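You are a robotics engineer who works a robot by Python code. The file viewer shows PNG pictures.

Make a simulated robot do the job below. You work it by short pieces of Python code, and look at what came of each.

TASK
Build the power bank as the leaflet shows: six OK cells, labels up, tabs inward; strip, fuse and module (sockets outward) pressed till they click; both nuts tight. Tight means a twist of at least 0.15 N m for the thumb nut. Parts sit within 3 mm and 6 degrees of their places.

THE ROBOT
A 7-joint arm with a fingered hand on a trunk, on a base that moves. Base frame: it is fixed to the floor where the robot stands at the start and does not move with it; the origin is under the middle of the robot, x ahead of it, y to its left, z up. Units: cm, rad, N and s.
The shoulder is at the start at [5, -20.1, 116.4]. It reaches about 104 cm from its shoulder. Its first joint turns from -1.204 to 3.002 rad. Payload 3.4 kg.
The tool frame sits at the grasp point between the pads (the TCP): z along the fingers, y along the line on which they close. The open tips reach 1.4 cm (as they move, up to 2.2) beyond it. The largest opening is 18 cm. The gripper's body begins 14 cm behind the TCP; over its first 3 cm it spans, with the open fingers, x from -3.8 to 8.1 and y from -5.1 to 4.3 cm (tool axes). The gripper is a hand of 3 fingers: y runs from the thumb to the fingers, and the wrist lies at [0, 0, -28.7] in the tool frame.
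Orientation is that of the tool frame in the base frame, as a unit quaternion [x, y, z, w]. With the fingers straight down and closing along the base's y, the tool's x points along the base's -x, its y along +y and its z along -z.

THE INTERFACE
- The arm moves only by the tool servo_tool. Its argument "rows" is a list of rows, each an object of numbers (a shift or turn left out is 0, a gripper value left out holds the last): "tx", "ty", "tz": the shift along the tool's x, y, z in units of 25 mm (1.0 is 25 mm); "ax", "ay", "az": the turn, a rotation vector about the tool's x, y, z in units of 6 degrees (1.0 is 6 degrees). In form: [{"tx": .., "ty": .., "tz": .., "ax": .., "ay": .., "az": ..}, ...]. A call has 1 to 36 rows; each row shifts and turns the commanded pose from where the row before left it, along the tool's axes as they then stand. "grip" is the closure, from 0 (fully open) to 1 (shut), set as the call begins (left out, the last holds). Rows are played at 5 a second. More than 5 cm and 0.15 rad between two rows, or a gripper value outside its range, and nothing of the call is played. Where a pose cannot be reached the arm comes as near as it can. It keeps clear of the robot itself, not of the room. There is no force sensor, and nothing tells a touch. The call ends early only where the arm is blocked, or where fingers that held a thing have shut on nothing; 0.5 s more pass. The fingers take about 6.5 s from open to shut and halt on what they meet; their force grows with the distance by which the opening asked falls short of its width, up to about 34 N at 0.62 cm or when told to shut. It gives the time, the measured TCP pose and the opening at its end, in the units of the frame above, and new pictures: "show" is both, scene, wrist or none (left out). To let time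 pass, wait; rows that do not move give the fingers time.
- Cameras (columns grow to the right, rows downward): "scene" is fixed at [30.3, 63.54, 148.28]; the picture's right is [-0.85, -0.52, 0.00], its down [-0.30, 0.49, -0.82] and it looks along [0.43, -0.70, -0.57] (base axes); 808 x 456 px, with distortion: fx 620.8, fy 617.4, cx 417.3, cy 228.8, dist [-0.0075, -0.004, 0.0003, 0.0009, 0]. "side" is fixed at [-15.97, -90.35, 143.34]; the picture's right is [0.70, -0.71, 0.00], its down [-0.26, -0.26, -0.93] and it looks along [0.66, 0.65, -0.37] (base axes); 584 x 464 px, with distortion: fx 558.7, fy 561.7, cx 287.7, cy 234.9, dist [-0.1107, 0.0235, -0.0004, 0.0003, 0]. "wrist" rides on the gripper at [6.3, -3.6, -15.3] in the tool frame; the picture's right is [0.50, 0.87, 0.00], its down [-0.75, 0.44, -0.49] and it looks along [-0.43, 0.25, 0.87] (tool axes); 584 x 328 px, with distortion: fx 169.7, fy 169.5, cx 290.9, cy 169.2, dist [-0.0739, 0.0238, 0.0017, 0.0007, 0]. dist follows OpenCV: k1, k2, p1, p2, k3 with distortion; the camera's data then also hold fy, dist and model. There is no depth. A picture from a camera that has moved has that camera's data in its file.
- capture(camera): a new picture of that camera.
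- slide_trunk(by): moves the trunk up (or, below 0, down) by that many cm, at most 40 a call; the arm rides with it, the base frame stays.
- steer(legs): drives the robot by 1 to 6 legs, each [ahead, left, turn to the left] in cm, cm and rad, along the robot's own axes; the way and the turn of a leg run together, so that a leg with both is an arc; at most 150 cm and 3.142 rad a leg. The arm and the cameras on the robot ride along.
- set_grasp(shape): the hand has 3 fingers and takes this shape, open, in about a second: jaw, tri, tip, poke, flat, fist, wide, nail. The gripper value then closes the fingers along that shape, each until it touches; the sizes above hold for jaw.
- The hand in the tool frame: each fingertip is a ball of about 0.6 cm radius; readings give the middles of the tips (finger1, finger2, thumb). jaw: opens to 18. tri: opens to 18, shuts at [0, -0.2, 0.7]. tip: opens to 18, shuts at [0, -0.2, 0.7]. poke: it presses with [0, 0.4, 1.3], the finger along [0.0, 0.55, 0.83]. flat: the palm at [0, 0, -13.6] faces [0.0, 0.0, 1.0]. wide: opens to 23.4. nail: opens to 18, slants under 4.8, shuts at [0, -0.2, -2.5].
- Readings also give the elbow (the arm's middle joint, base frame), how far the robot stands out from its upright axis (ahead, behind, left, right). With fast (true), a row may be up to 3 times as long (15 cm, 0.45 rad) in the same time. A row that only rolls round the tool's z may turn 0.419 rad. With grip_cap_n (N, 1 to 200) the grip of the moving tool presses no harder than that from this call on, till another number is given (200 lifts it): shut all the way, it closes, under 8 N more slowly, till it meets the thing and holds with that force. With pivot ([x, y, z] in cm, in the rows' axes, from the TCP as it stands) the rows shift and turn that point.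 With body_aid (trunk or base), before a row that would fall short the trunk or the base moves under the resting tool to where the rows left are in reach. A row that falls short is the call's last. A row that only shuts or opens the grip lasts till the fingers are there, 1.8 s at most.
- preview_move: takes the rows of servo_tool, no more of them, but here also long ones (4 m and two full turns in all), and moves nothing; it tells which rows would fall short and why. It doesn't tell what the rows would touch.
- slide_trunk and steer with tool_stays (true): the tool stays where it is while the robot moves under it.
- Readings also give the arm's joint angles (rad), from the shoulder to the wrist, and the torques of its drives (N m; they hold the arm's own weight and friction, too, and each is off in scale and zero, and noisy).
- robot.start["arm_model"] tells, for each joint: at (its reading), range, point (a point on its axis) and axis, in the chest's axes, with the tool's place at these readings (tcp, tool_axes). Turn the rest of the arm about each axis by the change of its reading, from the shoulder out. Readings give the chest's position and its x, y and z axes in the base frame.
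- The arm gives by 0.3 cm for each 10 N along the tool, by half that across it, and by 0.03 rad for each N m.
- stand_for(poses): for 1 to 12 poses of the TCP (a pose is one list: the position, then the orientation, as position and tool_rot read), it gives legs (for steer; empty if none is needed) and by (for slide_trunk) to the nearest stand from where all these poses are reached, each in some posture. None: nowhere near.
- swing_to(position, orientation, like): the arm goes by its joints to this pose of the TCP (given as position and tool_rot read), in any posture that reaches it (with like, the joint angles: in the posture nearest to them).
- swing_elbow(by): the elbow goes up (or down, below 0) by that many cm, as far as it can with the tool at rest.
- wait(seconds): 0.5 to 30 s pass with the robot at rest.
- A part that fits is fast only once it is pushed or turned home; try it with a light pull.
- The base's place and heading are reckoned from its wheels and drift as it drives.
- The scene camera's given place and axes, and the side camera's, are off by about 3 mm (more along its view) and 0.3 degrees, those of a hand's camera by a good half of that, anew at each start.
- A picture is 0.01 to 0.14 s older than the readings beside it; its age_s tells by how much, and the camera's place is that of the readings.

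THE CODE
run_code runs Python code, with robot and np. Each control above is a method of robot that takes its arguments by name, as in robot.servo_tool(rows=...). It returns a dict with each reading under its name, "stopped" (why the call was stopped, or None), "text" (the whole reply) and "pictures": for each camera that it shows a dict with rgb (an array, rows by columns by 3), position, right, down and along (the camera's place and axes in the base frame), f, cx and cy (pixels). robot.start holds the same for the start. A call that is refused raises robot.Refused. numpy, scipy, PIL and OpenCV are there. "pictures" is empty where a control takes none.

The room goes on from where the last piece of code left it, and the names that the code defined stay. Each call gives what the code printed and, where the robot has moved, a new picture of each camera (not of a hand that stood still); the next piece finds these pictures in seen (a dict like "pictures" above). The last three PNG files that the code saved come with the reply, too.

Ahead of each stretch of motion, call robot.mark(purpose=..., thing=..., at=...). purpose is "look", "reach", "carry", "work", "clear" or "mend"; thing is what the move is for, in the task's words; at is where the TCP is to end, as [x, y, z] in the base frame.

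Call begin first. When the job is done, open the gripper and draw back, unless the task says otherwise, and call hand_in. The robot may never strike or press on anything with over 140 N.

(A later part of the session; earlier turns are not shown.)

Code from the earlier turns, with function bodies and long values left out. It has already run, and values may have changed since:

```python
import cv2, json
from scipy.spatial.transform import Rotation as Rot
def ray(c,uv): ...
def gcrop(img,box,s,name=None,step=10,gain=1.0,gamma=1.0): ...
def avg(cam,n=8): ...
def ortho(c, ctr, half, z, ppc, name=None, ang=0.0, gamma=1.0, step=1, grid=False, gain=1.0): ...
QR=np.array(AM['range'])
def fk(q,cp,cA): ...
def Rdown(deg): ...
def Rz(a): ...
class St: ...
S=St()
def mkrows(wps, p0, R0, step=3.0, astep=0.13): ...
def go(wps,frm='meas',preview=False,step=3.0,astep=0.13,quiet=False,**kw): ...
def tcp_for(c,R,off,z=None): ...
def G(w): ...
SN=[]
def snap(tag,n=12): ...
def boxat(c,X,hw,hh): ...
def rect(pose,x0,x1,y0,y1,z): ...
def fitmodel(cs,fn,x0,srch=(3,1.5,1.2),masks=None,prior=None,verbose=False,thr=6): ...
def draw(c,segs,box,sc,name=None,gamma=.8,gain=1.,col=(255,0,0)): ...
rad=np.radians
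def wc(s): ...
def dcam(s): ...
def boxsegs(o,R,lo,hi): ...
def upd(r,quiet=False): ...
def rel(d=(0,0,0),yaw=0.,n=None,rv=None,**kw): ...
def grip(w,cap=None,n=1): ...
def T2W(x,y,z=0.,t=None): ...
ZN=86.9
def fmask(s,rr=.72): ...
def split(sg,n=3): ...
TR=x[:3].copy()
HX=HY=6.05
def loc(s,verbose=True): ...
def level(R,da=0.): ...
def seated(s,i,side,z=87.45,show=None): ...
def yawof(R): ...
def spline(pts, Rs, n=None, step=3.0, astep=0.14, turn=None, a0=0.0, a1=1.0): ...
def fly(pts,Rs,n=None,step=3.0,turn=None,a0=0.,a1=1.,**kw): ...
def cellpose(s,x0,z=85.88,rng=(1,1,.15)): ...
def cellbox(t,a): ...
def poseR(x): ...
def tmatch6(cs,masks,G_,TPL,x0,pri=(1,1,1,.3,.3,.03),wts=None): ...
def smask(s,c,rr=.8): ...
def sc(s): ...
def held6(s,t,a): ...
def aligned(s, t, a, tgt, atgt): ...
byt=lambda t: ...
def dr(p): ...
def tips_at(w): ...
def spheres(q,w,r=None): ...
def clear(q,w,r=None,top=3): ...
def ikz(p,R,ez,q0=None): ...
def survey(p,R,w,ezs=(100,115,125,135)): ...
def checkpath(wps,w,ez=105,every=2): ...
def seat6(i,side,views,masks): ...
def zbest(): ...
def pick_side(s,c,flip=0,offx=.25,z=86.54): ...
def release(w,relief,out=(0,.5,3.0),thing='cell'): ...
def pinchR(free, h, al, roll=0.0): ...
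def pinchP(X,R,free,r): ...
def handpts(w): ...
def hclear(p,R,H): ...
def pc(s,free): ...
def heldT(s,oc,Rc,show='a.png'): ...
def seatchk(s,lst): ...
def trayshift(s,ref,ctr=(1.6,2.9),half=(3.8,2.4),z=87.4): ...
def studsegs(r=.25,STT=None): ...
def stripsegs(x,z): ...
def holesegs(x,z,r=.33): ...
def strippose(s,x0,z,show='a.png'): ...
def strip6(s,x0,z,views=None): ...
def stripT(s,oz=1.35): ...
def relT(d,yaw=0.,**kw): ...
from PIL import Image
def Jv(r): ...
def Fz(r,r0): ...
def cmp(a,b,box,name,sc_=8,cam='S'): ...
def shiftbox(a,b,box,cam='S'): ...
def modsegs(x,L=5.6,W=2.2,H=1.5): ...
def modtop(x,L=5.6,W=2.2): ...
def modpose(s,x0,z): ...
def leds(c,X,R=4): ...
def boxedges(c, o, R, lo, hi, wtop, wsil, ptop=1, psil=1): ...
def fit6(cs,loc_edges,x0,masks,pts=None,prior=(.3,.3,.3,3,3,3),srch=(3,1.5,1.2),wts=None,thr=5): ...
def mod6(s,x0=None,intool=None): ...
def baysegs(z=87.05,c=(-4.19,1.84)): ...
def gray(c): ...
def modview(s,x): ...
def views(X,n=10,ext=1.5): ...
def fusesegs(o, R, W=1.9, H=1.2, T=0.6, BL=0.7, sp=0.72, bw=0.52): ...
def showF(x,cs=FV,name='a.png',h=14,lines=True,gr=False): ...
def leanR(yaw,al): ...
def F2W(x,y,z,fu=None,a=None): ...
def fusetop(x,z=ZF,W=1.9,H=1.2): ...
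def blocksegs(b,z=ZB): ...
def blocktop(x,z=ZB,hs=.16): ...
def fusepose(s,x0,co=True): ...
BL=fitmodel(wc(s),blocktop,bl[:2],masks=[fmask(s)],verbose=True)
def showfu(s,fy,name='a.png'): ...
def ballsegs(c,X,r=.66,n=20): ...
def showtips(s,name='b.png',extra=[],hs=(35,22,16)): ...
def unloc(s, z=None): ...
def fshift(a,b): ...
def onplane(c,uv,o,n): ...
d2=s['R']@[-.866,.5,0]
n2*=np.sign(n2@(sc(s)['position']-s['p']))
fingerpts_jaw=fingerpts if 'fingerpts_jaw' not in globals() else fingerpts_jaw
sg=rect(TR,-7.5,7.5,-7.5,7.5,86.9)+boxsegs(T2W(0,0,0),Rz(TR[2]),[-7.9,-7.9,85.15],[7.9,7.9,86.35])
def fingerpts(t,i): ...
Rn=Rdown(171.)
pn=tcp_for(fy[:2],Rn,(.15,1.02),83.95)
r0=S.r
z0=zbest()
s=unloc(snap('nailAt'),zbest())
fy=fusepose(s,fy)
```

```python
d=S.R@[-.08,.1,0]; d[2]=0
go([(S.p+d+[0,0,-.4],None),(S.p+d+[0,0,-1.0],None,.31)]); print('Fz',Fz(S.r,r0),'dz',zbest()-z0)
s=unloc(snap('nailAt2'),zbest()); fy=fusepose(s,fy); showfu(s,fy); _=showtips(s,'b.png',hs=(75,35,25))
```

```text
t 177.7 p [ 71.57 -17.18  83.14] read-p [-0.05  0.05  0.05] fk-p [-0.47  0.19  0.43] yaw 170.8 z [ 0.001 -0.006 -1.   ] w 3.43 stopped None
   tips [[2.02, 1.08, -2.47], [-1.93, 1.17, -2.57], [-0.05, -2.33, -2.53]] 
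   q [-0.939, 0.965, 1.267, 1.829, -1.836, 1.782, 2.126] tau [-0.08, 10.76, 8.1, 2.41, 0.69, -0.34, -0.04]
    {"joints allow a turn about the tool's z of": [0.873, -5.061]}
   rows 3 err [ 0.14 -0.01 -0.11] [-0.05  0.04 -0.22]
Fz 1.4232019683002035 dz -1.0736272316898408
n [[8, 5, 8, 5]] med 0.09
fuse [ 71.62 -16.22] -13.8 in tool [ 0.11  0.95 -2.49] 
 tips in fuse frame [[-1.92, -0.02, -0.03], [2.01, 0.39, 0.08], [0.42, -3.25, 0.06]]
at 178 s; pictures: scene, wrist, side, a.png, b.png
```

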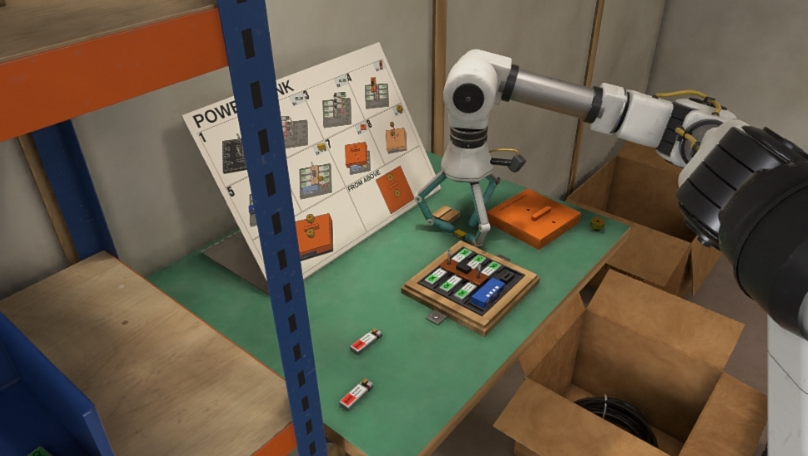

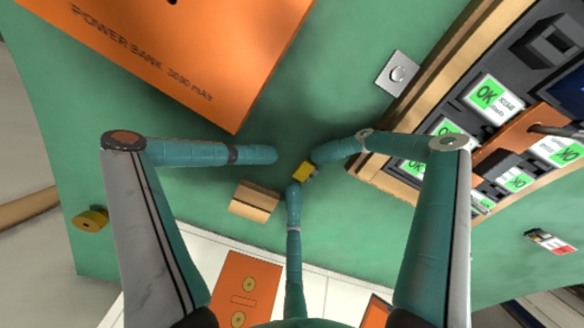

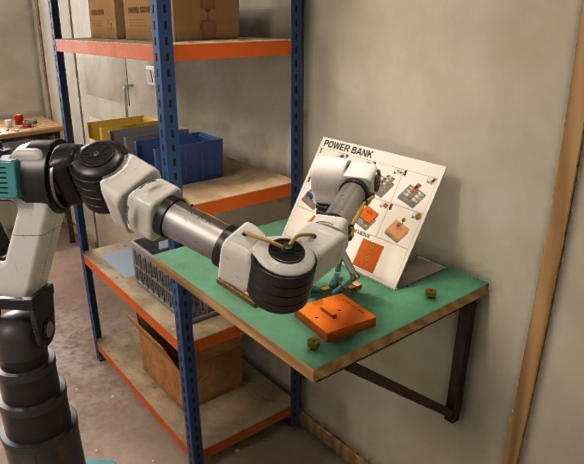

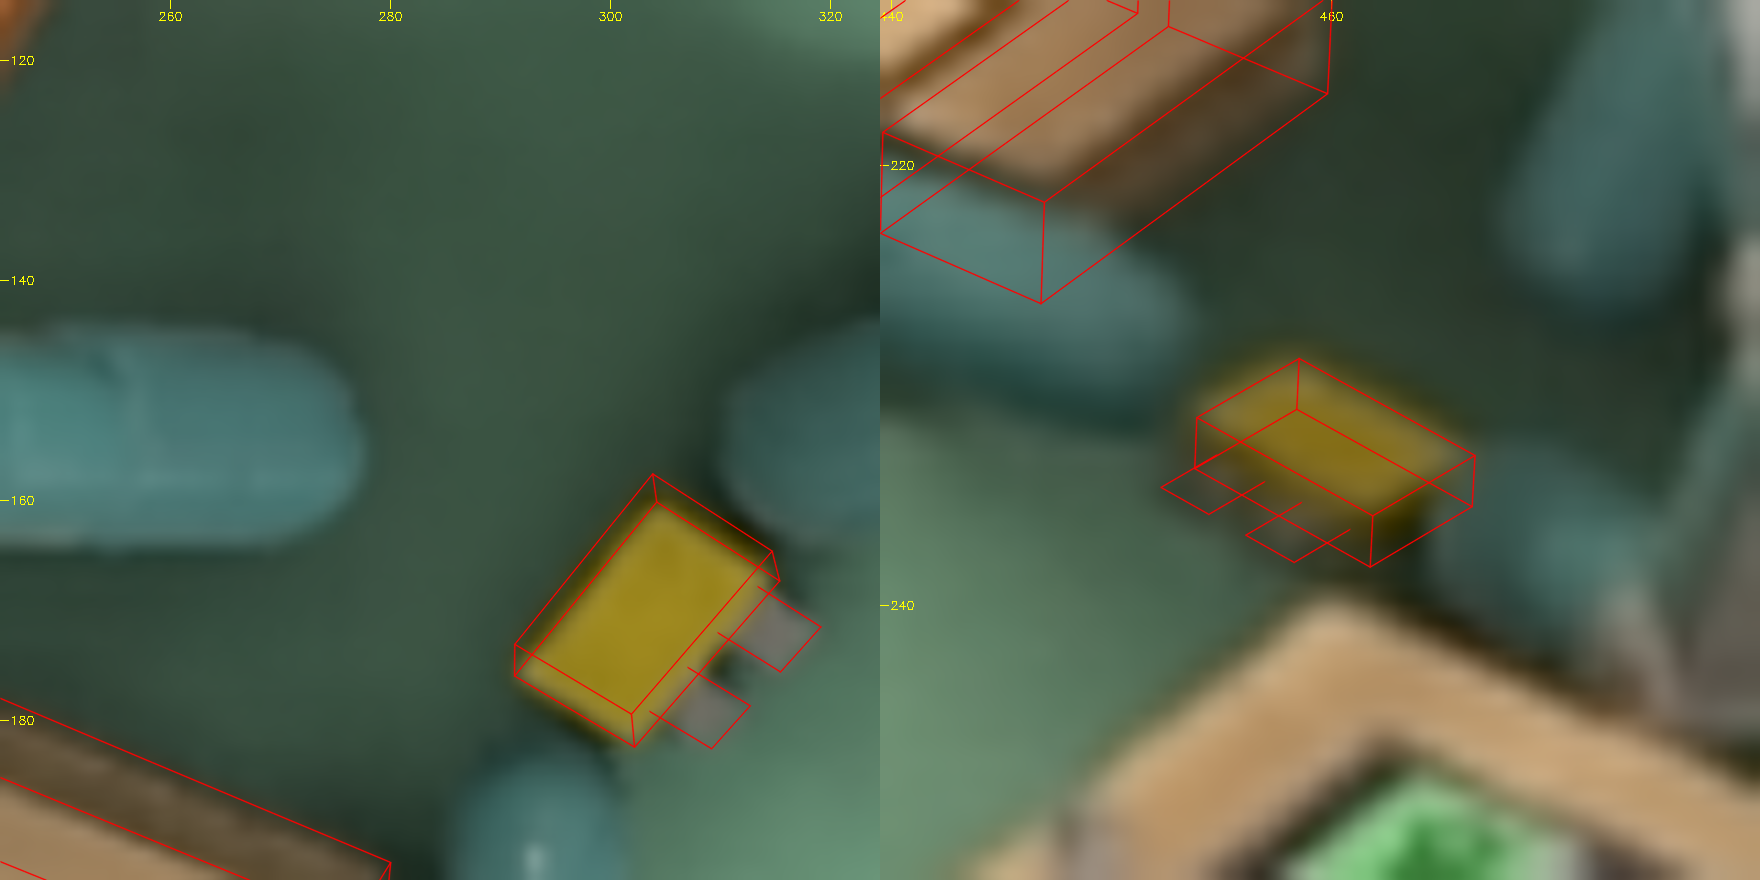

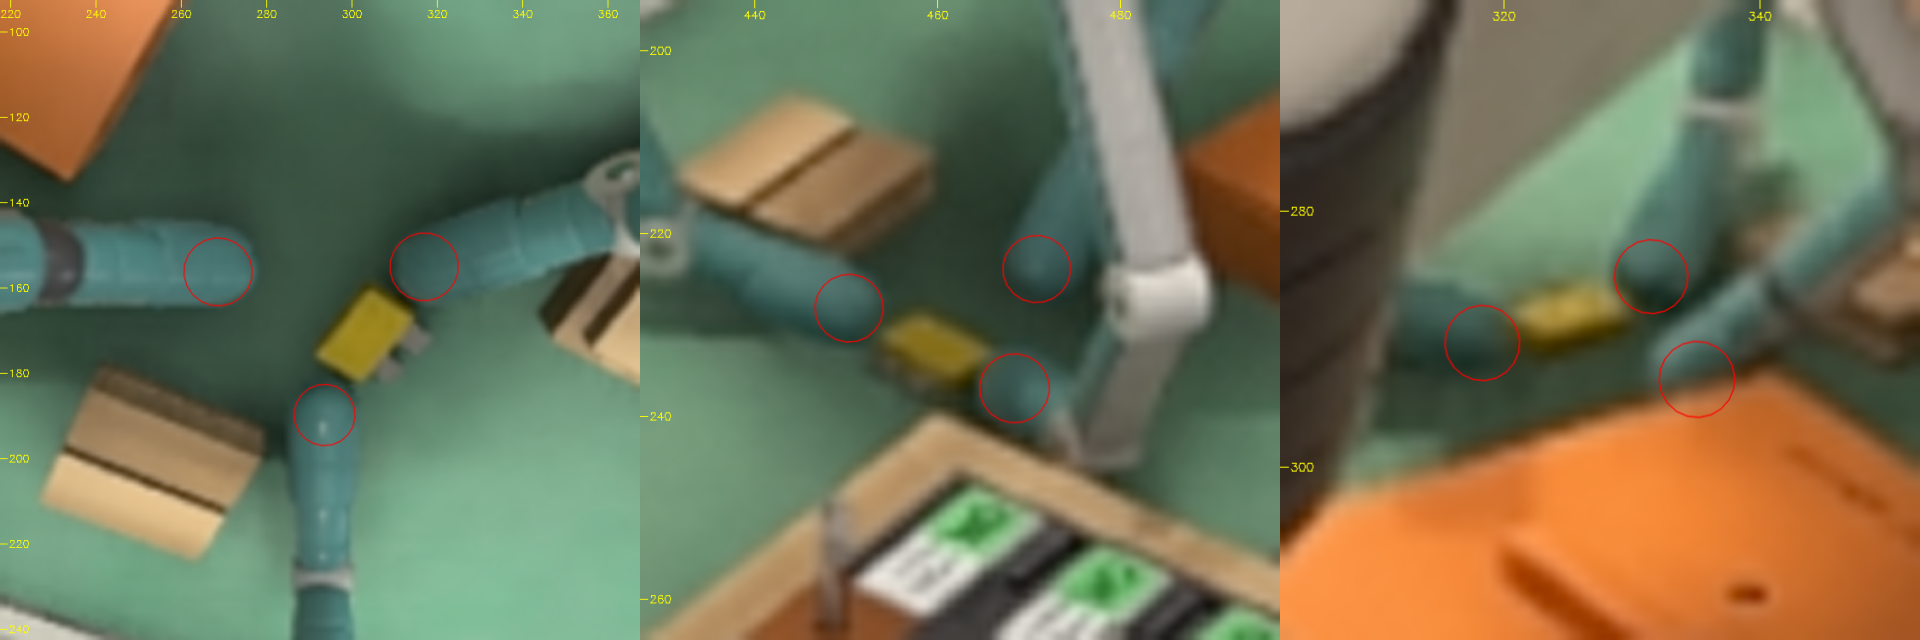

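```python
rel((0,0,-.2),yaw=-2.); f=Fz(S.r,r0); print('Fz',f,'dz',zbest()-z0)
if f<3:
    rel((0,0,-.15)); f=Fz(S.r,r0); print('Fz',f,'dz',zbest()-z0)
a=unloc(snap('nailAt3',6),zbest()); fy=fusepose(a,fy)
if f>2.5:
    grip(1.3,5); print('Fz',Fz(S.r,r0))
    s=unloc(snap('nailGrip',5),zbest())
    cmp(a,s,(265,135,335,200),'b.png',9,'W'); cmp(a,s,(438,212,484,245),'c.png',13,'S'); cmp(a,s,(305,273,345,300),'a.png',14,'D')
```

```text
t 178.3 p [ 71.56 -17.09  83.11] read-p [ 0.   -0.06  0.03] fk-p [-0.37  0.08  0.43] yaw 169.4 z [ 0.002 -0.007 -1.   ] w 3.47 stopped None
   tips [[2.02, 1.08, -2.47], [-1.93, 1.17, -2.57], [-0.05, -2.33, -2.53]] 
   q [-0.935, 0.965, 1.265, 1.827, -1.838, 1.782, 2.15] tau [-0.98, 9.93, 7.19, 2.82, 0.86, 0.12, 0.08]
    {"joints allow a turn about the tool's z of": [0.873, -5.061]}
   rows 1 err [-0.02  0.09  0.17] [-0.06 -0.05  0.64]
Fz 4.414410801496041 dz -1.1117340009751047
n [[8, 5, 8, 5]] med 0.11
fuse [ 71.58 -16.1 ] -12.9 in tool [ 0.15  0.96 -2.53] 
 tips in fuse frame [[-1.87, 0.04, -0.07], [2.07, 0.29, 0.04], [0.34, -3.28, 0.02]]
t 179.4 p [ 71.66 -17.35  82.98] read-p [-0.21  0.12  0.12] fk-p [-0.55  0.34  0.41] yaw 168.9 z [ 0.006 -0.003 -1.   ] w 2.19 stopped None
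   tips [[1.47, 0.61, -2.62], [-1.47, 0.68, -2.59], [0.08, -1.3, -2.67]] 
   q [-0.934, 0.958, 1.264, 1.831, -1.84, 1.777, 2.157] tau [-1.46, 10.4, 8.68, 2.19, 0.62, 0.14, -0.09]
    {"joints allow a turn about the tool's z of": [0.873, -5.061]}
Fz 2.0816172333453014
at 182 s; pictures: scene, wrist, side, b.png, c.png, a.png
```

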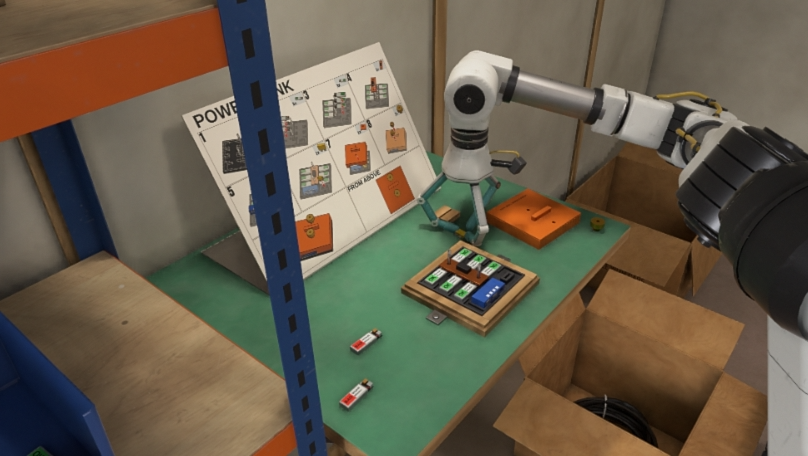

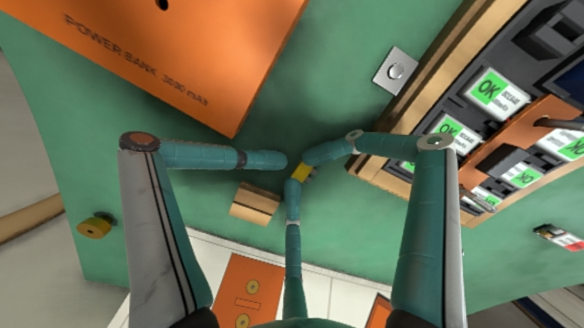

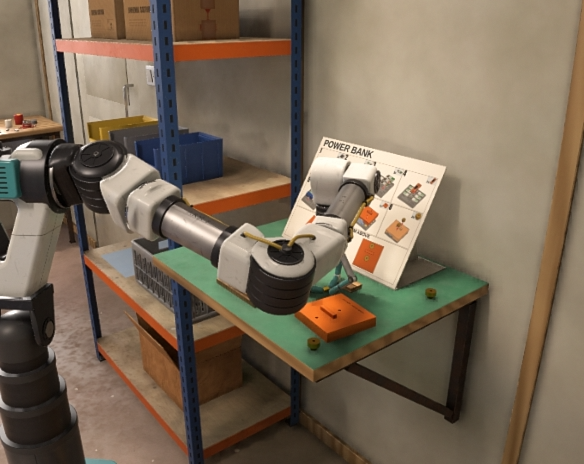

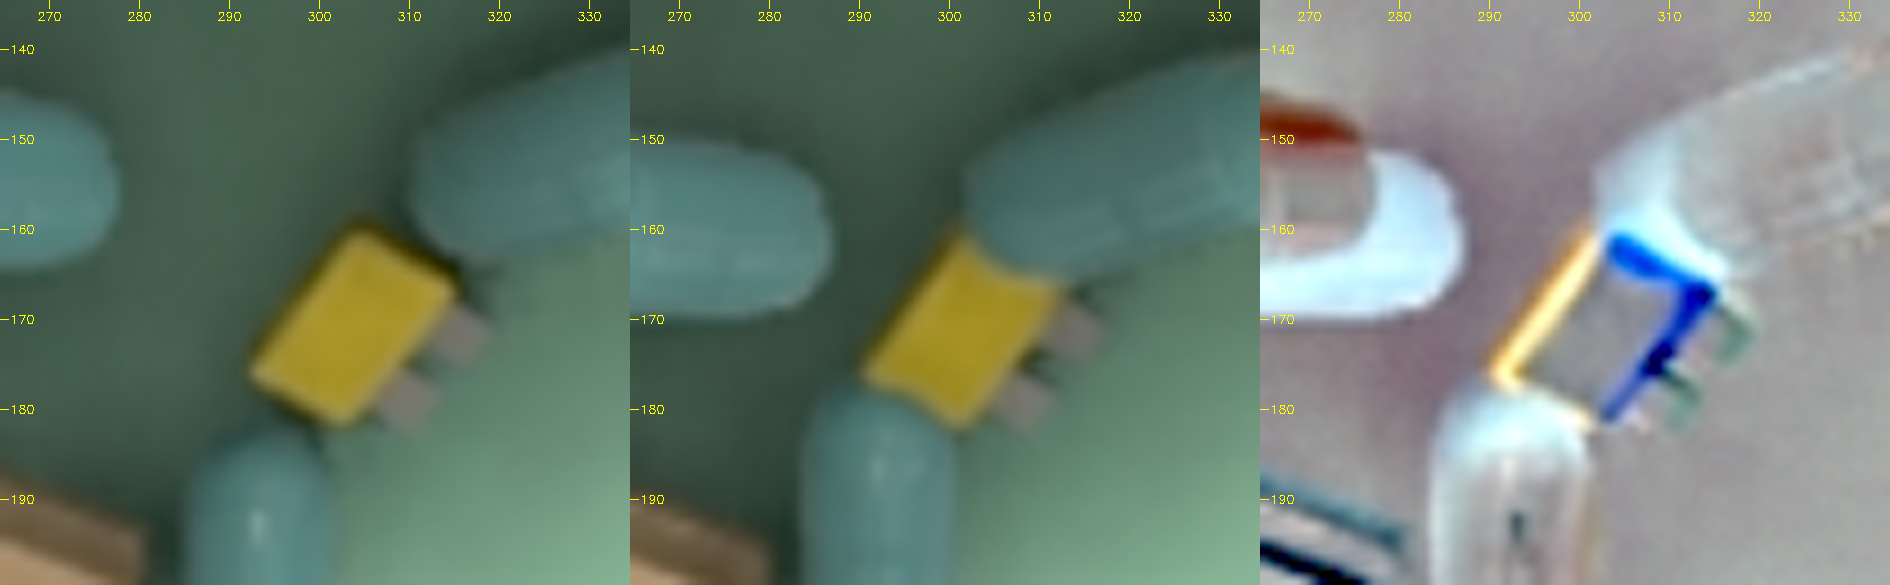

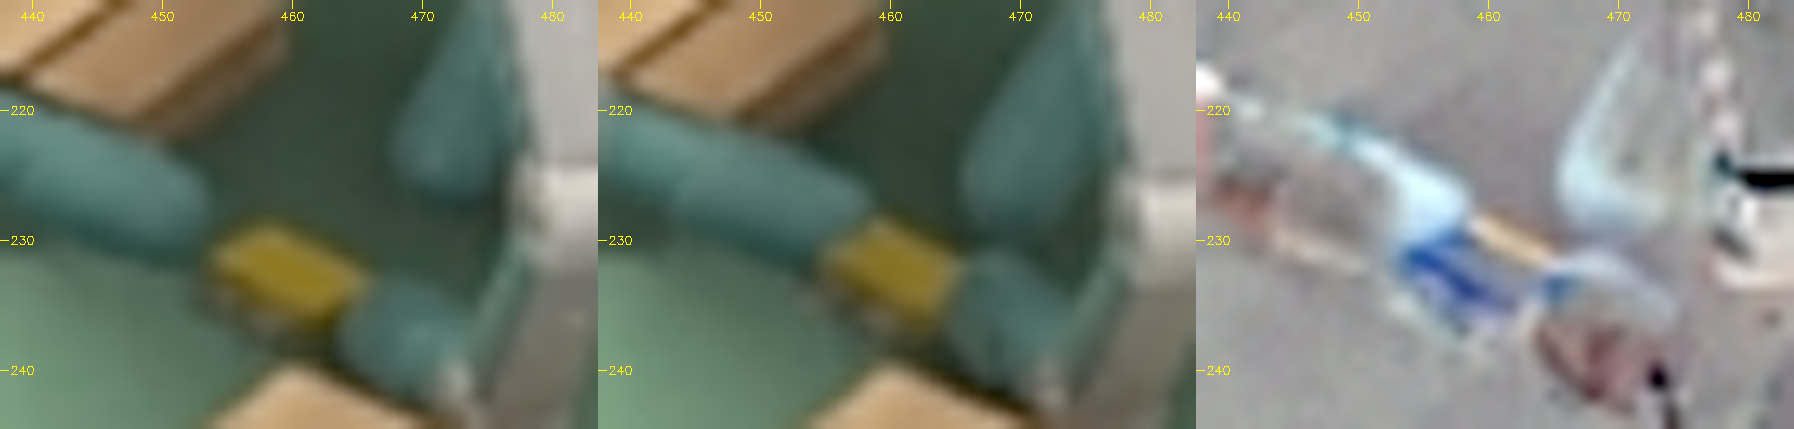

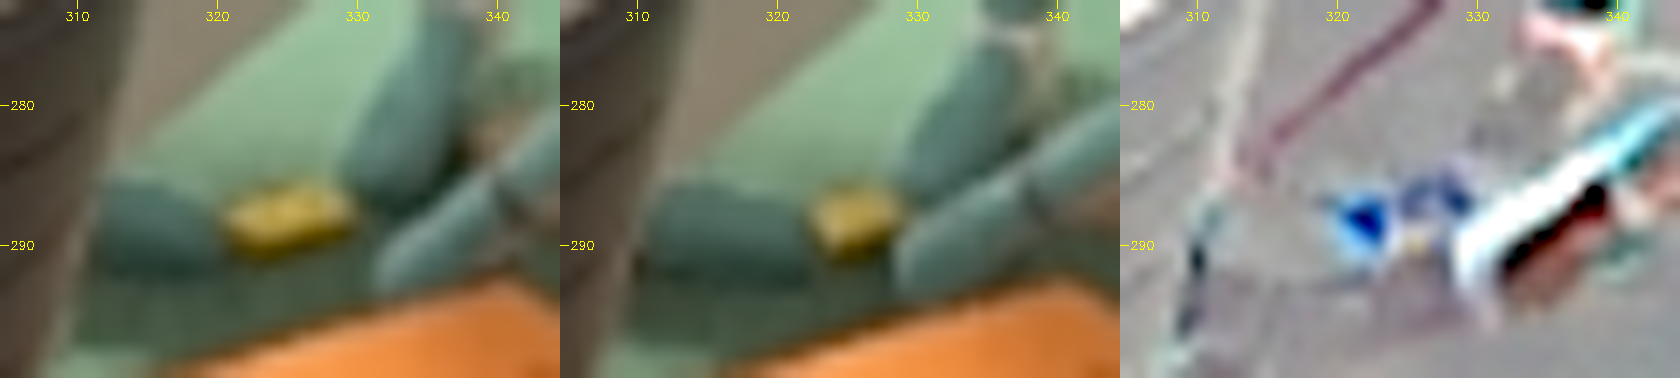

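```python
robot.mark(purpose='carry',thing='fuse',at=[78.,-19.7,86.5])
rel((0,0,1.7),n=2)
s=unloc(snap('nailLift',4),zbest()); a=byt('nailGrip')
cmp(a,s,(265,135,335,200),'b.png',9,'W'); cmp(a,s,(438,208,484,245),'c.png',13,'S'); cmp(a,s,(305,270,345,300),'a.png',14,'D')
```

```text
t 182.7 p [ 71.49 -17.15  84.65] read-p [ 0.05  0.09 -0.03] fk-p [-0.39  0.18  0.37] yaw 168.9 z [ 0.006 -0.002 -1.   ] w 2.1 stopped None
   tips [[1.47, 0.61, -2.62], [-1.32, 0.62, -2.55], [0.08, -1.3, -2.67]] 
   q [-0.932, 0.969, 1.3, 1.834, -1.826, 1.817, 2.161] tau [-0.54, 11.01, 9.62, 2.69, 0.72, -0.05, -0.01]
    {"joints allow a turn about the tool's z of": [0.873, -5.061]}
   rows 2 err [-0.17  0.2  -0.04] [ 0.05 -0.   -0.03]
at 185 s; pictures: scene, wrist, side, b.png, c.png, a.png
```

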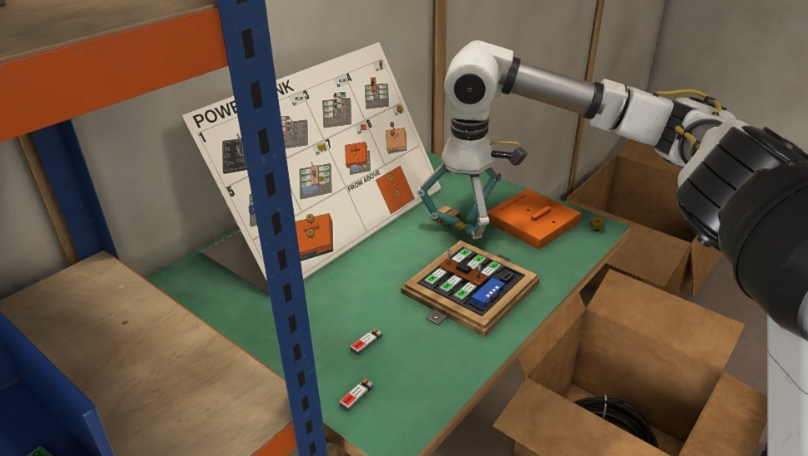

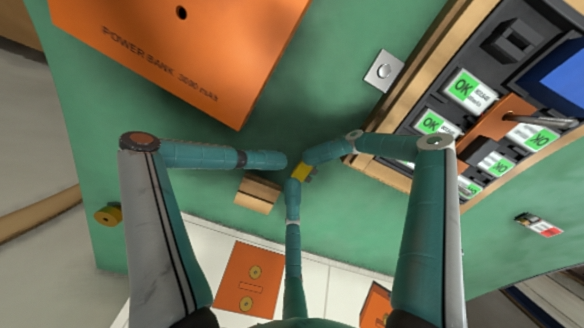

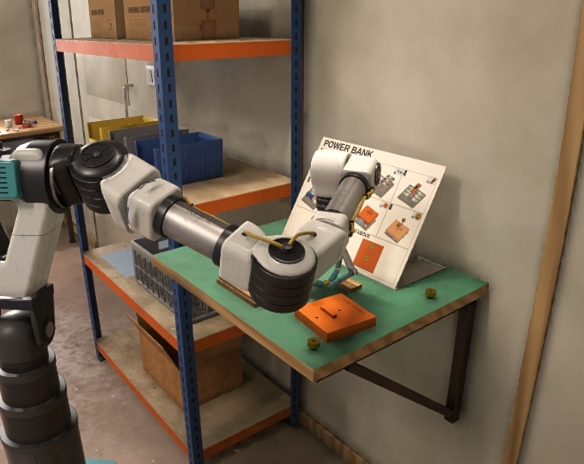

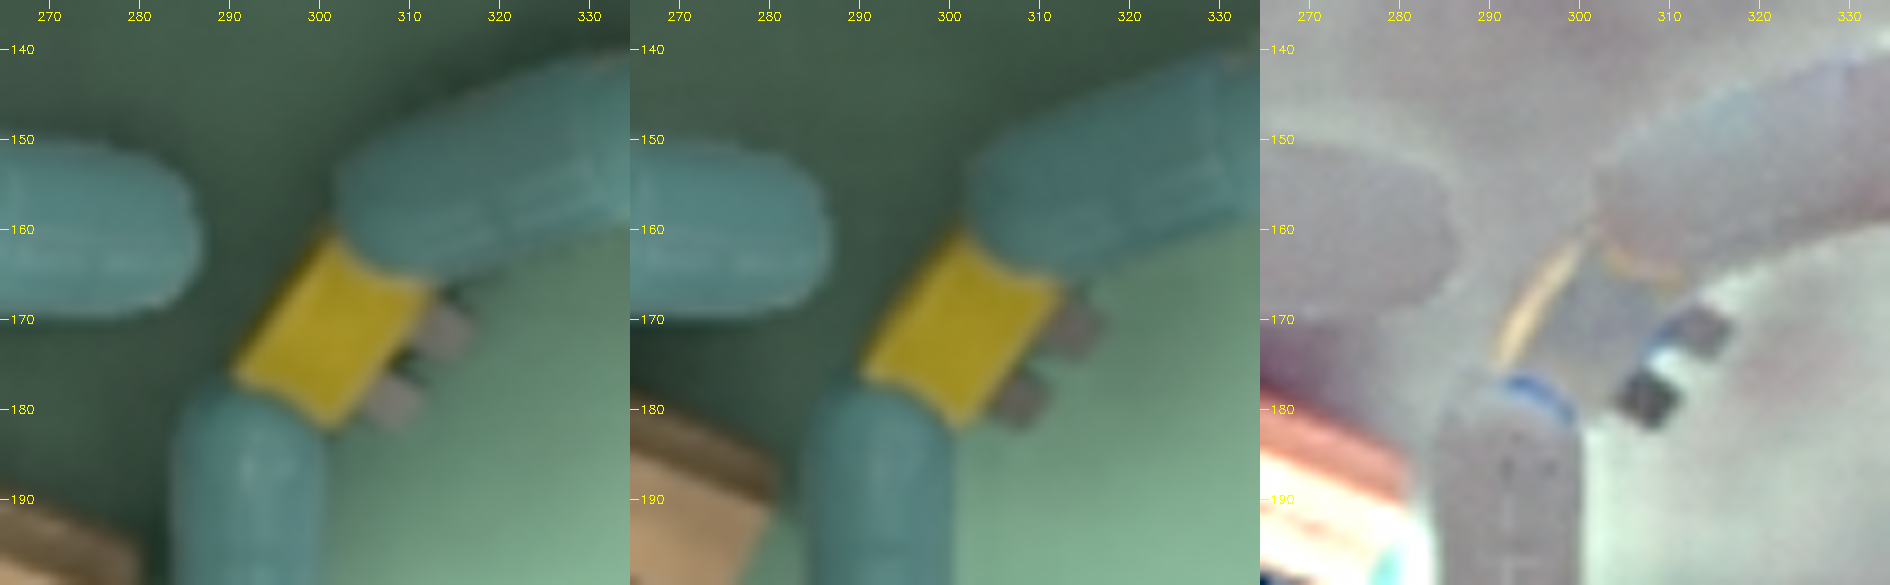

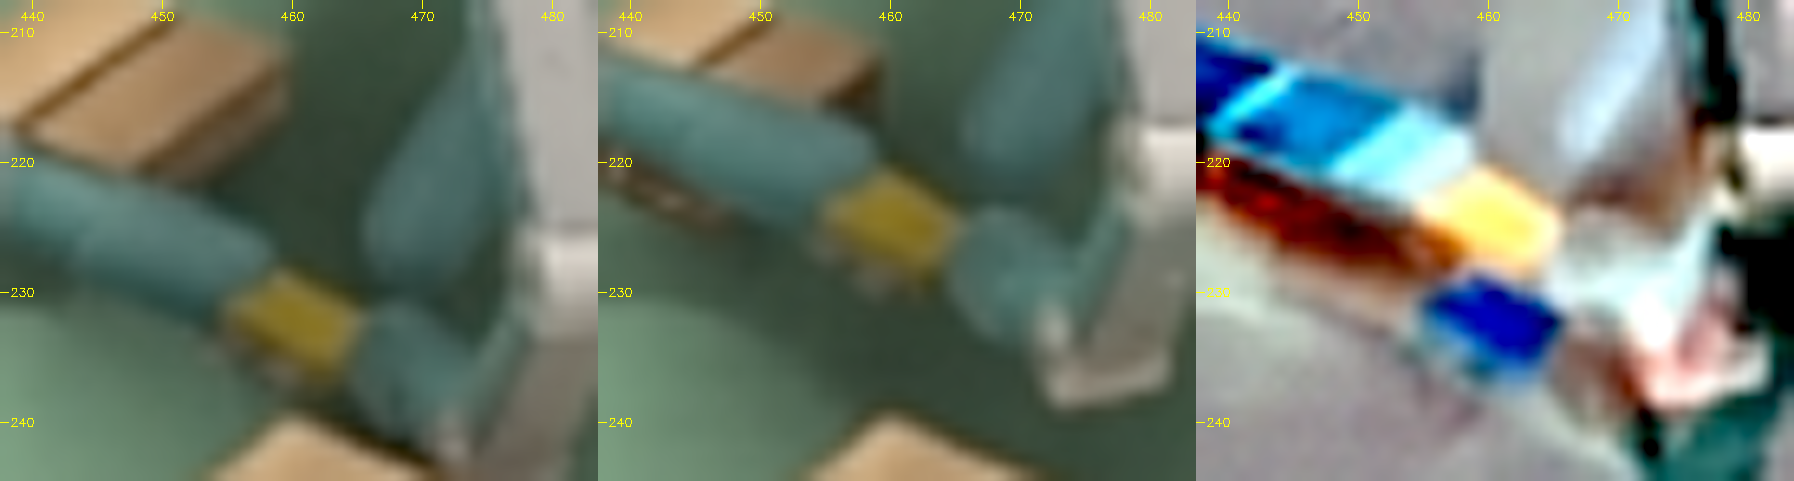

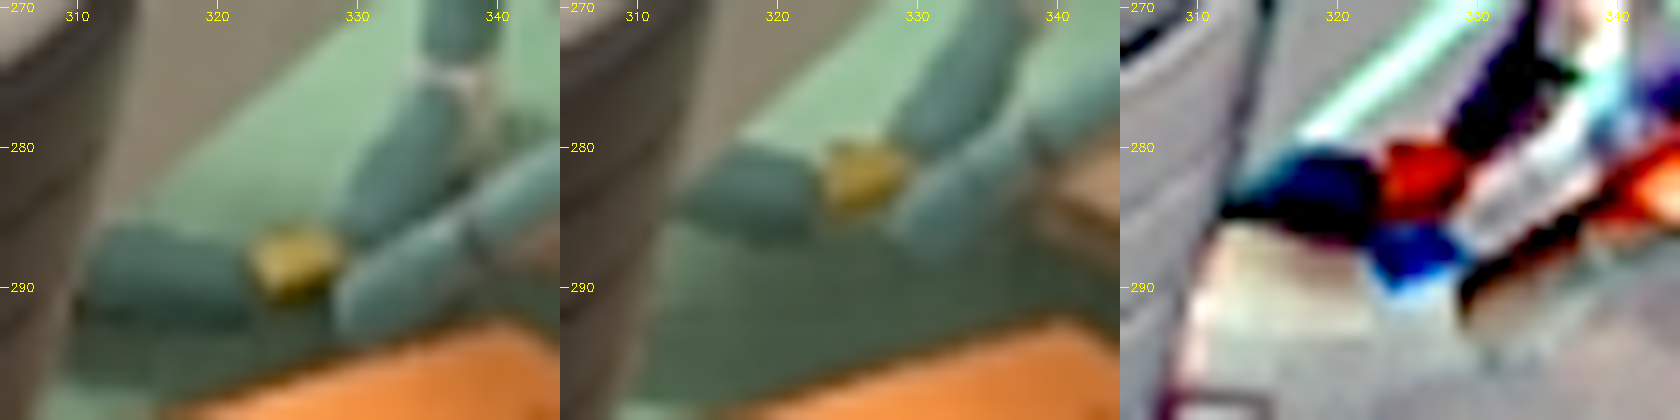

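```python
OW=(1.,-.3,-.5)
def covtop(x,z,h=6.,h2=None):
    h2=h if h2 is None else h2
    return split([(a,b,1,(1.,0,0)) for a,b in rect(x,-h,h,-h2,h2,z)],3)
tg=['hoverFu','nailHover','hoverR1','afterR1','stripLow','hoverR3']
cs=[wc(byt(t)) for t in tg]+[sc(byt('hoverM'))]; mk=[fmask(byt(t)) for t in tg]+[None]
CV=fitmodel(cs,lambda x:covtop(x,x[3],x[4],x[5]),[62.3,-26.6,rad(-14),87.4,6,6],masks=mk,verbose=True); print(CV.round(2),np.degrees(CV[2]))
def sdbox(X,o,R,lo,hi):
    Y=(X-o)@R; q=np.maximum(lo-Y,Y-hi); return np.linalg.norm(np.maximum(q,0),axis=1)+np.minimum(q.max(1),0)
def near(): return dict(cover=(np.array([*CV[:2],0]),Rz(CV[2]),np.array([-CV[4],-CV[5],85]),np.array([CV[4],CV[5],CV[3]])),
  nest=(T2W(0,0),Rz(TR[2]),np.array([-7.3,-7.3,85]),np.array([7.3,7.3,86.9])),nestb=(T2W(0,0),Rz(TR[2]),np.array([-7.7,-7.7,85]),np.array([7.7,7.7,86.35])),
  cells=(T2W(0,0),Rz(TR[2]),np.array([-6,-6,85]),np.array([6,6,87.5])),studs=(T2W(0,0),Rz(TR[2]),np.array([-1.5,-.3,85]),np.array([4.7,.3,90.45])),
  module=(T2W(-4.17,1.76),Rz(TR[2]),np.array([-1.1,-2.8,85]),np.array([1.1,2.8,88.2])),
  block=(np.array([*BL,0]),Rz(TR[2]),np.array([-1.8,-2,85]),np.array([1.8,2,86.2])),bench=(np.zeros(3),np.eye(3),np.array([47,-42,80]),np.array([110,40,85.15])))
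def handpts(tips):
    L=[]
    for i,t in enumerate(np.array(tips)):
        for j,X in enumerate(fingerpts(t,i)): L.append(('f%d'%i+('d' if j<10 else 'm' if j<21 else 'p'),X,.6 if j<2 else .7 if j<21 else .85))
    for a in np.arange(0,360,15):
        d=np.array([np.cos(rad(a)),np.sin(rad(a)),0])
        for z,k in ((-14.3,4.9),(-17,4.4)): L.append(('hand',d*(k-.6)+[0,0,z],.6))
    L.append(('cam',np.array([6.6,-3.8,-16.2]),1.9)); return L
def nclear(p,R,tips,top=4,skip=()):
    L=handpts(tips); X=p+np.array([l[1] for l in L])@R.T; rr=np.array([l[2] for l in L]); o=[]
    for k,b in near().items():
        if k in skip: continue
        d=sdbox(X,*b)-rr; i=d.argmin(); o.append((round(float(d[i]),2),L[i][0],k))
    return sorted(o)[:top]
s=byt('nailLift'); zt=s['p'][2]+2.62
y=fitmodel(wc(s),lambda x:fusetop(x,zt),[*(s['p']+s['R']@[.05,.82,-2.62])[:2],rad(yawof(s['R'])-182)],srch=(2,1.2,1.2),masks=[fmask(s,.6)],verbose=True,prior=np.array([1,1,1.]))
print(s['R'].T@(np.array([*y[:2],zt])-s['p']),np.degrees(y[2])+180-yawof(s['R']))
draw(wc(s),fusesegs(np.array([*y[:2],zt-.25]),Rz(y[2]),T=.5,BL=.65),(280,150,325,192),20,'a.png')
BT=np.array([.05,2.07,-2.37]); fw=Rz(TR[2])@[1,0,0.]; lf=Rz(TR[2])@[0,1.,0]
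def slotpose(al,ro,lat=.8,f=-.1,dep=.35):
    R=Rot.from_rotvec(-fw*rad(ro)).as_matrix()@leanR(263.2,al); return np.array([*BL,86.2-dep])+lf*lat+fw*f-R@BT,R
for al in (50,55,58,61,64):
    for ro in (0,4,8):
        p,R=slotpose(al,ro); print(al,ro,nclear(p,R,S.r['fingertips'],3),'| back',nclear(p-fw*.35+[0,0,.1],R,S.r['fingertips'],1))
```

```text
n [[0, 0, 0, 33, 28, 26, 26, 32, 2, 0, 0, 0], [0, 0, 0, 26, 24, 22, 11, 25, 24, 0, 0, 0], [0, 5, 11, 8, 6, 0, 1, 14, 15, 1, 0, 0], [0, 6, 10, 8, 6, 0, 0, 13, 13, 0, 0, 0], [0, 0, 0, 1, 40, 27, 18, 22, 28, 0, 0, 0], [0, 0, 0, 0, 0, 0, 9, 19, 17, 33, 29, 0], [11, 10, 10, 8, 8, 8, 10, 11, 11, 9, 7, 5]] med 0.25
[ 62.57 -26.62  -0.25  87.31   5.91   6.04] -14.204601137092467
n [[8, 1, 8, 0]] med 0.1
[ 0.14311936  0.76342339 -2.62167761] -0.5819793432357869
50 0 [(0.04, 'f0d', 'block'), (0.55, 'f0p', 'cover'), (0.82, 'f1m', 'bench')] | back [(0.14, 'f0d', 'block')]
50 4 [(0.22, 'f1d', 'block'), (0.52, 'f1m', 'bench'), (0.96, 'f0p', 'cover')] | back [(0.31, 'f1d', 'block')]
50 8 [(0.15, 'f1d', 'block'), (0.21, 'f1m', 'bench'), (0.88, 'f1p', 'nestb')] | back [(0.24, 'f1d', 'block')]
55 0 [(-0.01, 'f0p', 'cover'), (-0.0, 'f0d', 'block'), (0.69, 'f1m', 'bench')] | back [(-0.02, 'f0p', 'cover')]
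55 4 [(0.18, 'f0d', 'block'), (0.39, 'f1m', 'bench'), (0.4, 'f0p', 'cover')] | back [(0.28, 'f0d', 'block')]
55 8 [(0.08, 'f1m', 'bench'), (0.21, 'f1d', 'block'), (0.37, 'f1p', 'nestb')] | back [(0.18, 'f1m', 'bench')]
58 0 [(-0.34, 'f0p', 'cover'), (-0.03, 'f0d', 'block'), (0.61, 'f1m', 'bench')] | back [(-0.34, 'f0p', 'cover')]
58 4 [(0.06, 'f0p', 'cover'), (0.15, 'f0d', 'block'), (0.31, 'f1m', 'bench')] | back [(0.05, 'f0p', 'cover')]
58 8 [(0.0, 'f1m', 'bench'), (0.12, 'f1p', 'nestb'), (0.19, 'f1p', 'nest')] | back [(-0.12, 'f1p', 'nestb')]
61 0 [(-0.61, 'f0p', 'cover'), (-0.06, 'f0d', 'block'), (0.4, 'f1p', 'nest')] | back [(-0.67, 'f0p', 'cover')]
61 4 [(-0.27, 'f0p', 'cover'), (0.12, 'f0d', 'block'), (0.12, 'f1p', 'nestb')] | back [(-0.26, 'f0p', 'cover')]
61 8 [(-0.14, 'f1p', 'nestb'), (-0.13, 'f1p', 'nest'), (-0.08, 'f1m', 'bench')] | back [(-0.37, 'f1p', 'nestb')]
64 0 [(-0.73, 'f0p', 'cover'), (-0.1, 'f0d', 'block'), (0.11, 'f1p', 'nest')] | back [(-1.0, 'f0p', 'cover')]
64 4 [(-0.6, 'f0p', 'cover'), (-0.18, 'f1p', 'nest'), (-0.11, 'f1p', 'nestb')] | back [(-0.55, 'f0p', 'cover')]
64 8 [(-0.41, 'f1p', 'nestb'), (-0.37, 'f1p', 'nest'), (-0.17, 'f0p', 'cover')] | back [(-0.66, 'f1p', 'nest')]
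at 185 s; pictures: a.png
```

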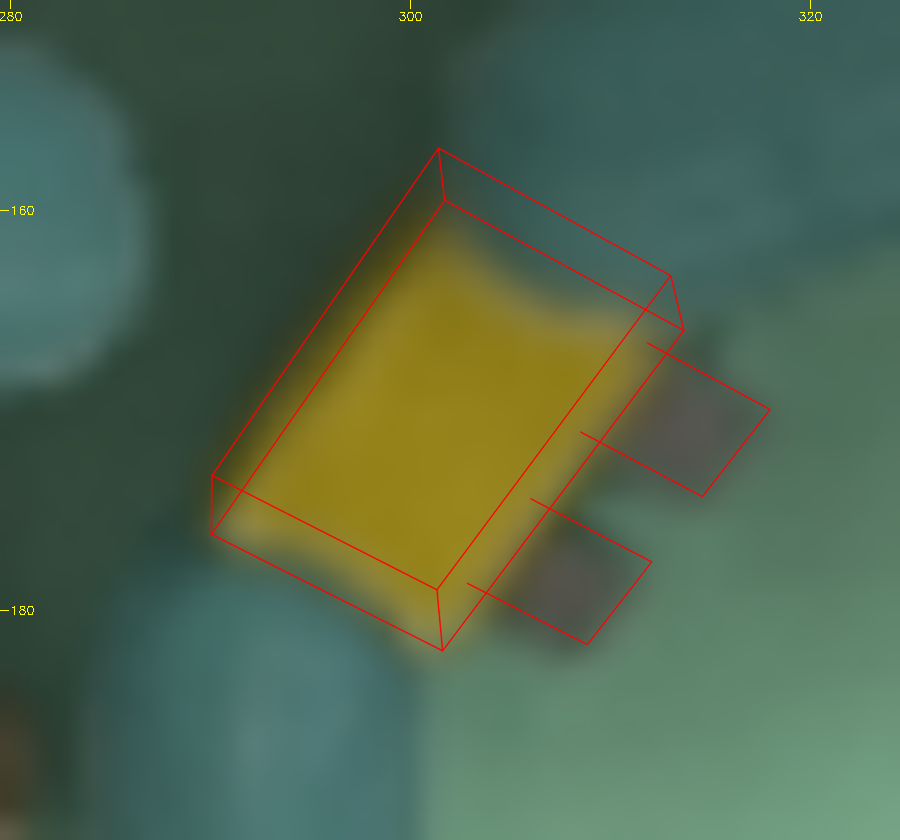

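```python
BT=np.array([.08,2.05,-2.37])
pS,RS=slotpose(54,3,lat=.6); print(pS,nclear(pS,RS,S.r['fingertips']))
b0=S.p+S.R@BT; b1=pS+RS@BT+[0,0,1.6]; y0=yawof(S.R)
N=20; WP=[]
for i in range(1,N+1):
    u=i/N; sm=lambda v:(lambda w:.5*w+.5*(3*w*w-2*w**3))(np.clip(v,0,1))
    yy=y0+(263.2-y0)*sm((u-.04)/.76); e=sm((u-.3)/.62)
    R=Rot.from_rotvec(-fw*rad(3*e)).as_matrix()@leanR(yy,54*e)
    b=b0+(b1-b0)*sm((u-.05)/.85)+[0,0,2.6*min(1,u/.15,(1-u)/.2)]
    WP.append((b-R@BT,R,4.9))
def dls(q,p,R):
    for it in range(8):
        r=dict(S.r); r['joint angles']=q; J=Jv(r); a,b=fk(q,r['chest position'],r['chest axes'])[:2]
        e=np.r_[(p-[.4,-.25,-.35]-a)/100,Rot.from_matrix(R@b.T).as_rotvec()]
        q=np.clip(q+J.T@np.linalg.solve(J@J.T+1e-5*np.eye(6),e),QR[:,0],QR[:,1])
    return q
q=np.array(S.r['joint angles'])
for p,R,_ in WP:
    q=dls(q,p,R); pts=fk(q,S.r['chest position'],S.r['chest axes'])[2]
    print(q.round(2),pts[3].round(0),pts[5].round(0),nclear(p,R,S.r['fingertips'],1),round(hclear(p,R,np.array([[*l[1],l[2]] for l in handpts(S.r['fingertips'])])),1))
print(len(mkrows(WP,S.p,S.R,3,.149)))
```

```text
[ 79.53103219 -19.119008    86.11092302] [(0.15, 'f0d', 'block'), (0.39, 'f0p', 'cover'), (0.47, 'f1m', 'bench'), (0.81, 'f1p', 'nest')]
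[-0.93  0.98  1.32  1.83 -1.81  1.84  2.15] [ 41. -33. 106.] [ 71. -17. 115.] [(1.76, 'f2m', 'cover')] 7.3
[-0.94  0.99  1.34  1.82 -1.8   1.85  2.08] [ 41. -33. 106.] [ 71. -17. 115.] [(2.59, 'f1d', 'block')] 7.6
[-0.95  1.01  1.36  1.8  -1.79  1.87  1.99] [ 41. -33. 107.] [ 72. -17. 116.] [(3.3, 'f1d', 'block')] 7.9
[-0.95  1.02  1.36  1.78 -1.79  1.86  1.88] [ 42. -33. 107.] [ 72. -17. 116.] [(3.2, 'f1d', 'block')] 7.8
[-0.96  1.03  1.36  1.77 -1.79  1.85  1.76] [ 42. -33. 107.] [ 73. -18. 116.] [(3.13, 'f1d', 'block')] 7.6
[-0.97  1.04  1.36  1.75 -1.78  1.84  1.63] [ 42. -33. 108.] [ 73. -18. 116.] [(3.12, 'f1d', 'block')] 7.6
[-0.99  1.06  1.37  1.76 -1.82  1.83  1.52] [ 43. -33. 108.] [ 73. -17. 117.] [(3.21, 'f1d', 'block')] 7.6
[-1.01  1.06  1.38  1.8  -1.86  1.82  1.41] [ 43. -33. 109.] [ 73. -15. 117.] [(3.33, 'f1d', 'block')] 7.1
[-1.03  1.06  1.4   1.85 -1.91  1.79  1.31] [ 43. -34. 109.] [ 72. -14. 116.] [(3.47, 'f1d', 'block')] 6.6
[-1.05  1.04  1.41  1.91 -1.97  1.75  1.21] [ 42. -34. 109.] [ 70. -13. 116.] [(3.62, 'f1d', 'block')] 6.3
[-1.07  1.01  1.42  1.99 -2.04  1.69  1.11] [ 41. -34. 109.] [ 68. -12. 116.] [(3.76, 'f1d', 'block')] 6.2
[-1.09  0.96  1.43  2.06 -2.1   1.62  1.01] [ 39. -35. 109.] [ 66. -12. 115.] [(3.9, 'f1d', 'block')] 6.2
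[-1.1   0.9   1.43  2.13 -2.16  1.52  0.92] [ 36. -35. 108.] [ 64. -13. 114.] [(4.03, 'f1d', 'block')] 6.4
[-1.11  0.82  1.43  2.18 -2.2   1.41  0.82] [ 34. -35. 107.] [ 62. -13. 113.] [(4.14, 'f1d', 'block')] 6.7
[-1.11  0.75  1.42  2.22 -2.24  1.28  0.74] [ 31. -35. 107.] [ 60. -14. 111.] [(4.18, 'f1d', 'block')] 6.8
[-1.11  0.69  1.4   2.24 -2.27  1.16  0.66] [ 29. -35. 106.] [ 58. -15. 110.] [(4.21, 'f1d', 'block')] 6.9
[-1.09  0.64  1.36  2.27 -2.35  1.1   0.68] [ 27. -35. 105.] [ 57. -15. 108.] [(3.58, 'f1d', 'block')] 6.6
[-1.07  0.61  1.32  2.28 -2.43  1.04  0.69] [ 26. -34. 104.] [ 56. -15. 107.] [(2.95, 'f1d', 'block')] 6.3
[-1.06  0.59  1.29  2.29 -2.46  1.02  0.69] [ 26. -34. 103.] [ 56. -15. 106.] [(2.32, 'f1d', 'block')] 6.1
[-1.05  0.59  1.27  2.28 -2.48  1.01  0.7 ] [ 25. -34. 103.] [ 56. -15. 105.] [(1.68, 'f1d', 'block')] 5.7
24
at 185 s; pictures: none, as the robot has not moved
```

```python
robot.mark(purpose='carry',thing='fuse',at=[float(v) for v in pS])
rows=mkrows(WP,S.p,S.R,3,.149)
r=robot.servo_tool(rows=rows[:12]); print(r['elbow'],r['stopped'],r['grip_width'])
if r['stopped'] is None and r['elbow'][2]>98:
    r=robot.servo_tool(rows=rows[12:])
upd(r); print(S.p-WP[-1][0])
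def snapq(tag,n=3):
    d=dict(tag=tag,W=avg('wrist',n),S=avg('scene',1),D=avg('side',1),r=S.log[-1],p=S.p.copy(),R=S.R.copy()); SN.append(d); return d
s=snapq('leanHover')
FT=np.array([.08,.8,-2.37])
def fuseW(s): return s['p']+s['R']@FT,s['R']@np.diag([-1,1,-1.])
def showlean(s,name='a.png',B=None):
    o,R=fuseW(s); sg=fusesegs(o,R,T=.5,BL=.65)+blocksegs(BL,86.2)
    ims=[[cv2.resize(draw(c,g,boxat(c,o-[0,0,.7],h,h),int(320/h)+1),(600,600),interpolation=cv2.INTER_AREA) for c,h in zip((wc(s),sc(s),dcam(s)),(40,20,16))] for g in (sg,[])]
    Image.fromarray(np.vstack([np.hstack(i) for i in ims])).save(name)
showlean(s); cmp(byt('nailLift'),s,(265,135,335,200),'b.png',9,'W')
```

```text
[42.33, -33.28, 106.82] None 2.1
t 190.7 p [ 79.62 -19.27  87.63] read-p [-0.01  0.07  0.09] fk-p [-0.43  0.21  0.47] yaw 263.3 z [ 0.797 -0.125 -0.591] w 2.1 stopped None
   tips [[1.47, 0.61, -2.62], [-1.32, 0.62, -2.55], [0.08, -1.3, -2.67]] 
   q [-0.784, 0.466, 1.264, 2.271, -2.457, 1.127, 0.419] tau [-5.14, 8.62, 7.27, 4.21, 0.23, -0.78, -0.08]
    {"joints allow a turn about the tool's z of": [4.014, -3.665]}
[ 0.08935266 -0.14989271 -0.08514056]
at 192 s; pictures: scene, wrist, side, a.png, b.png
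```

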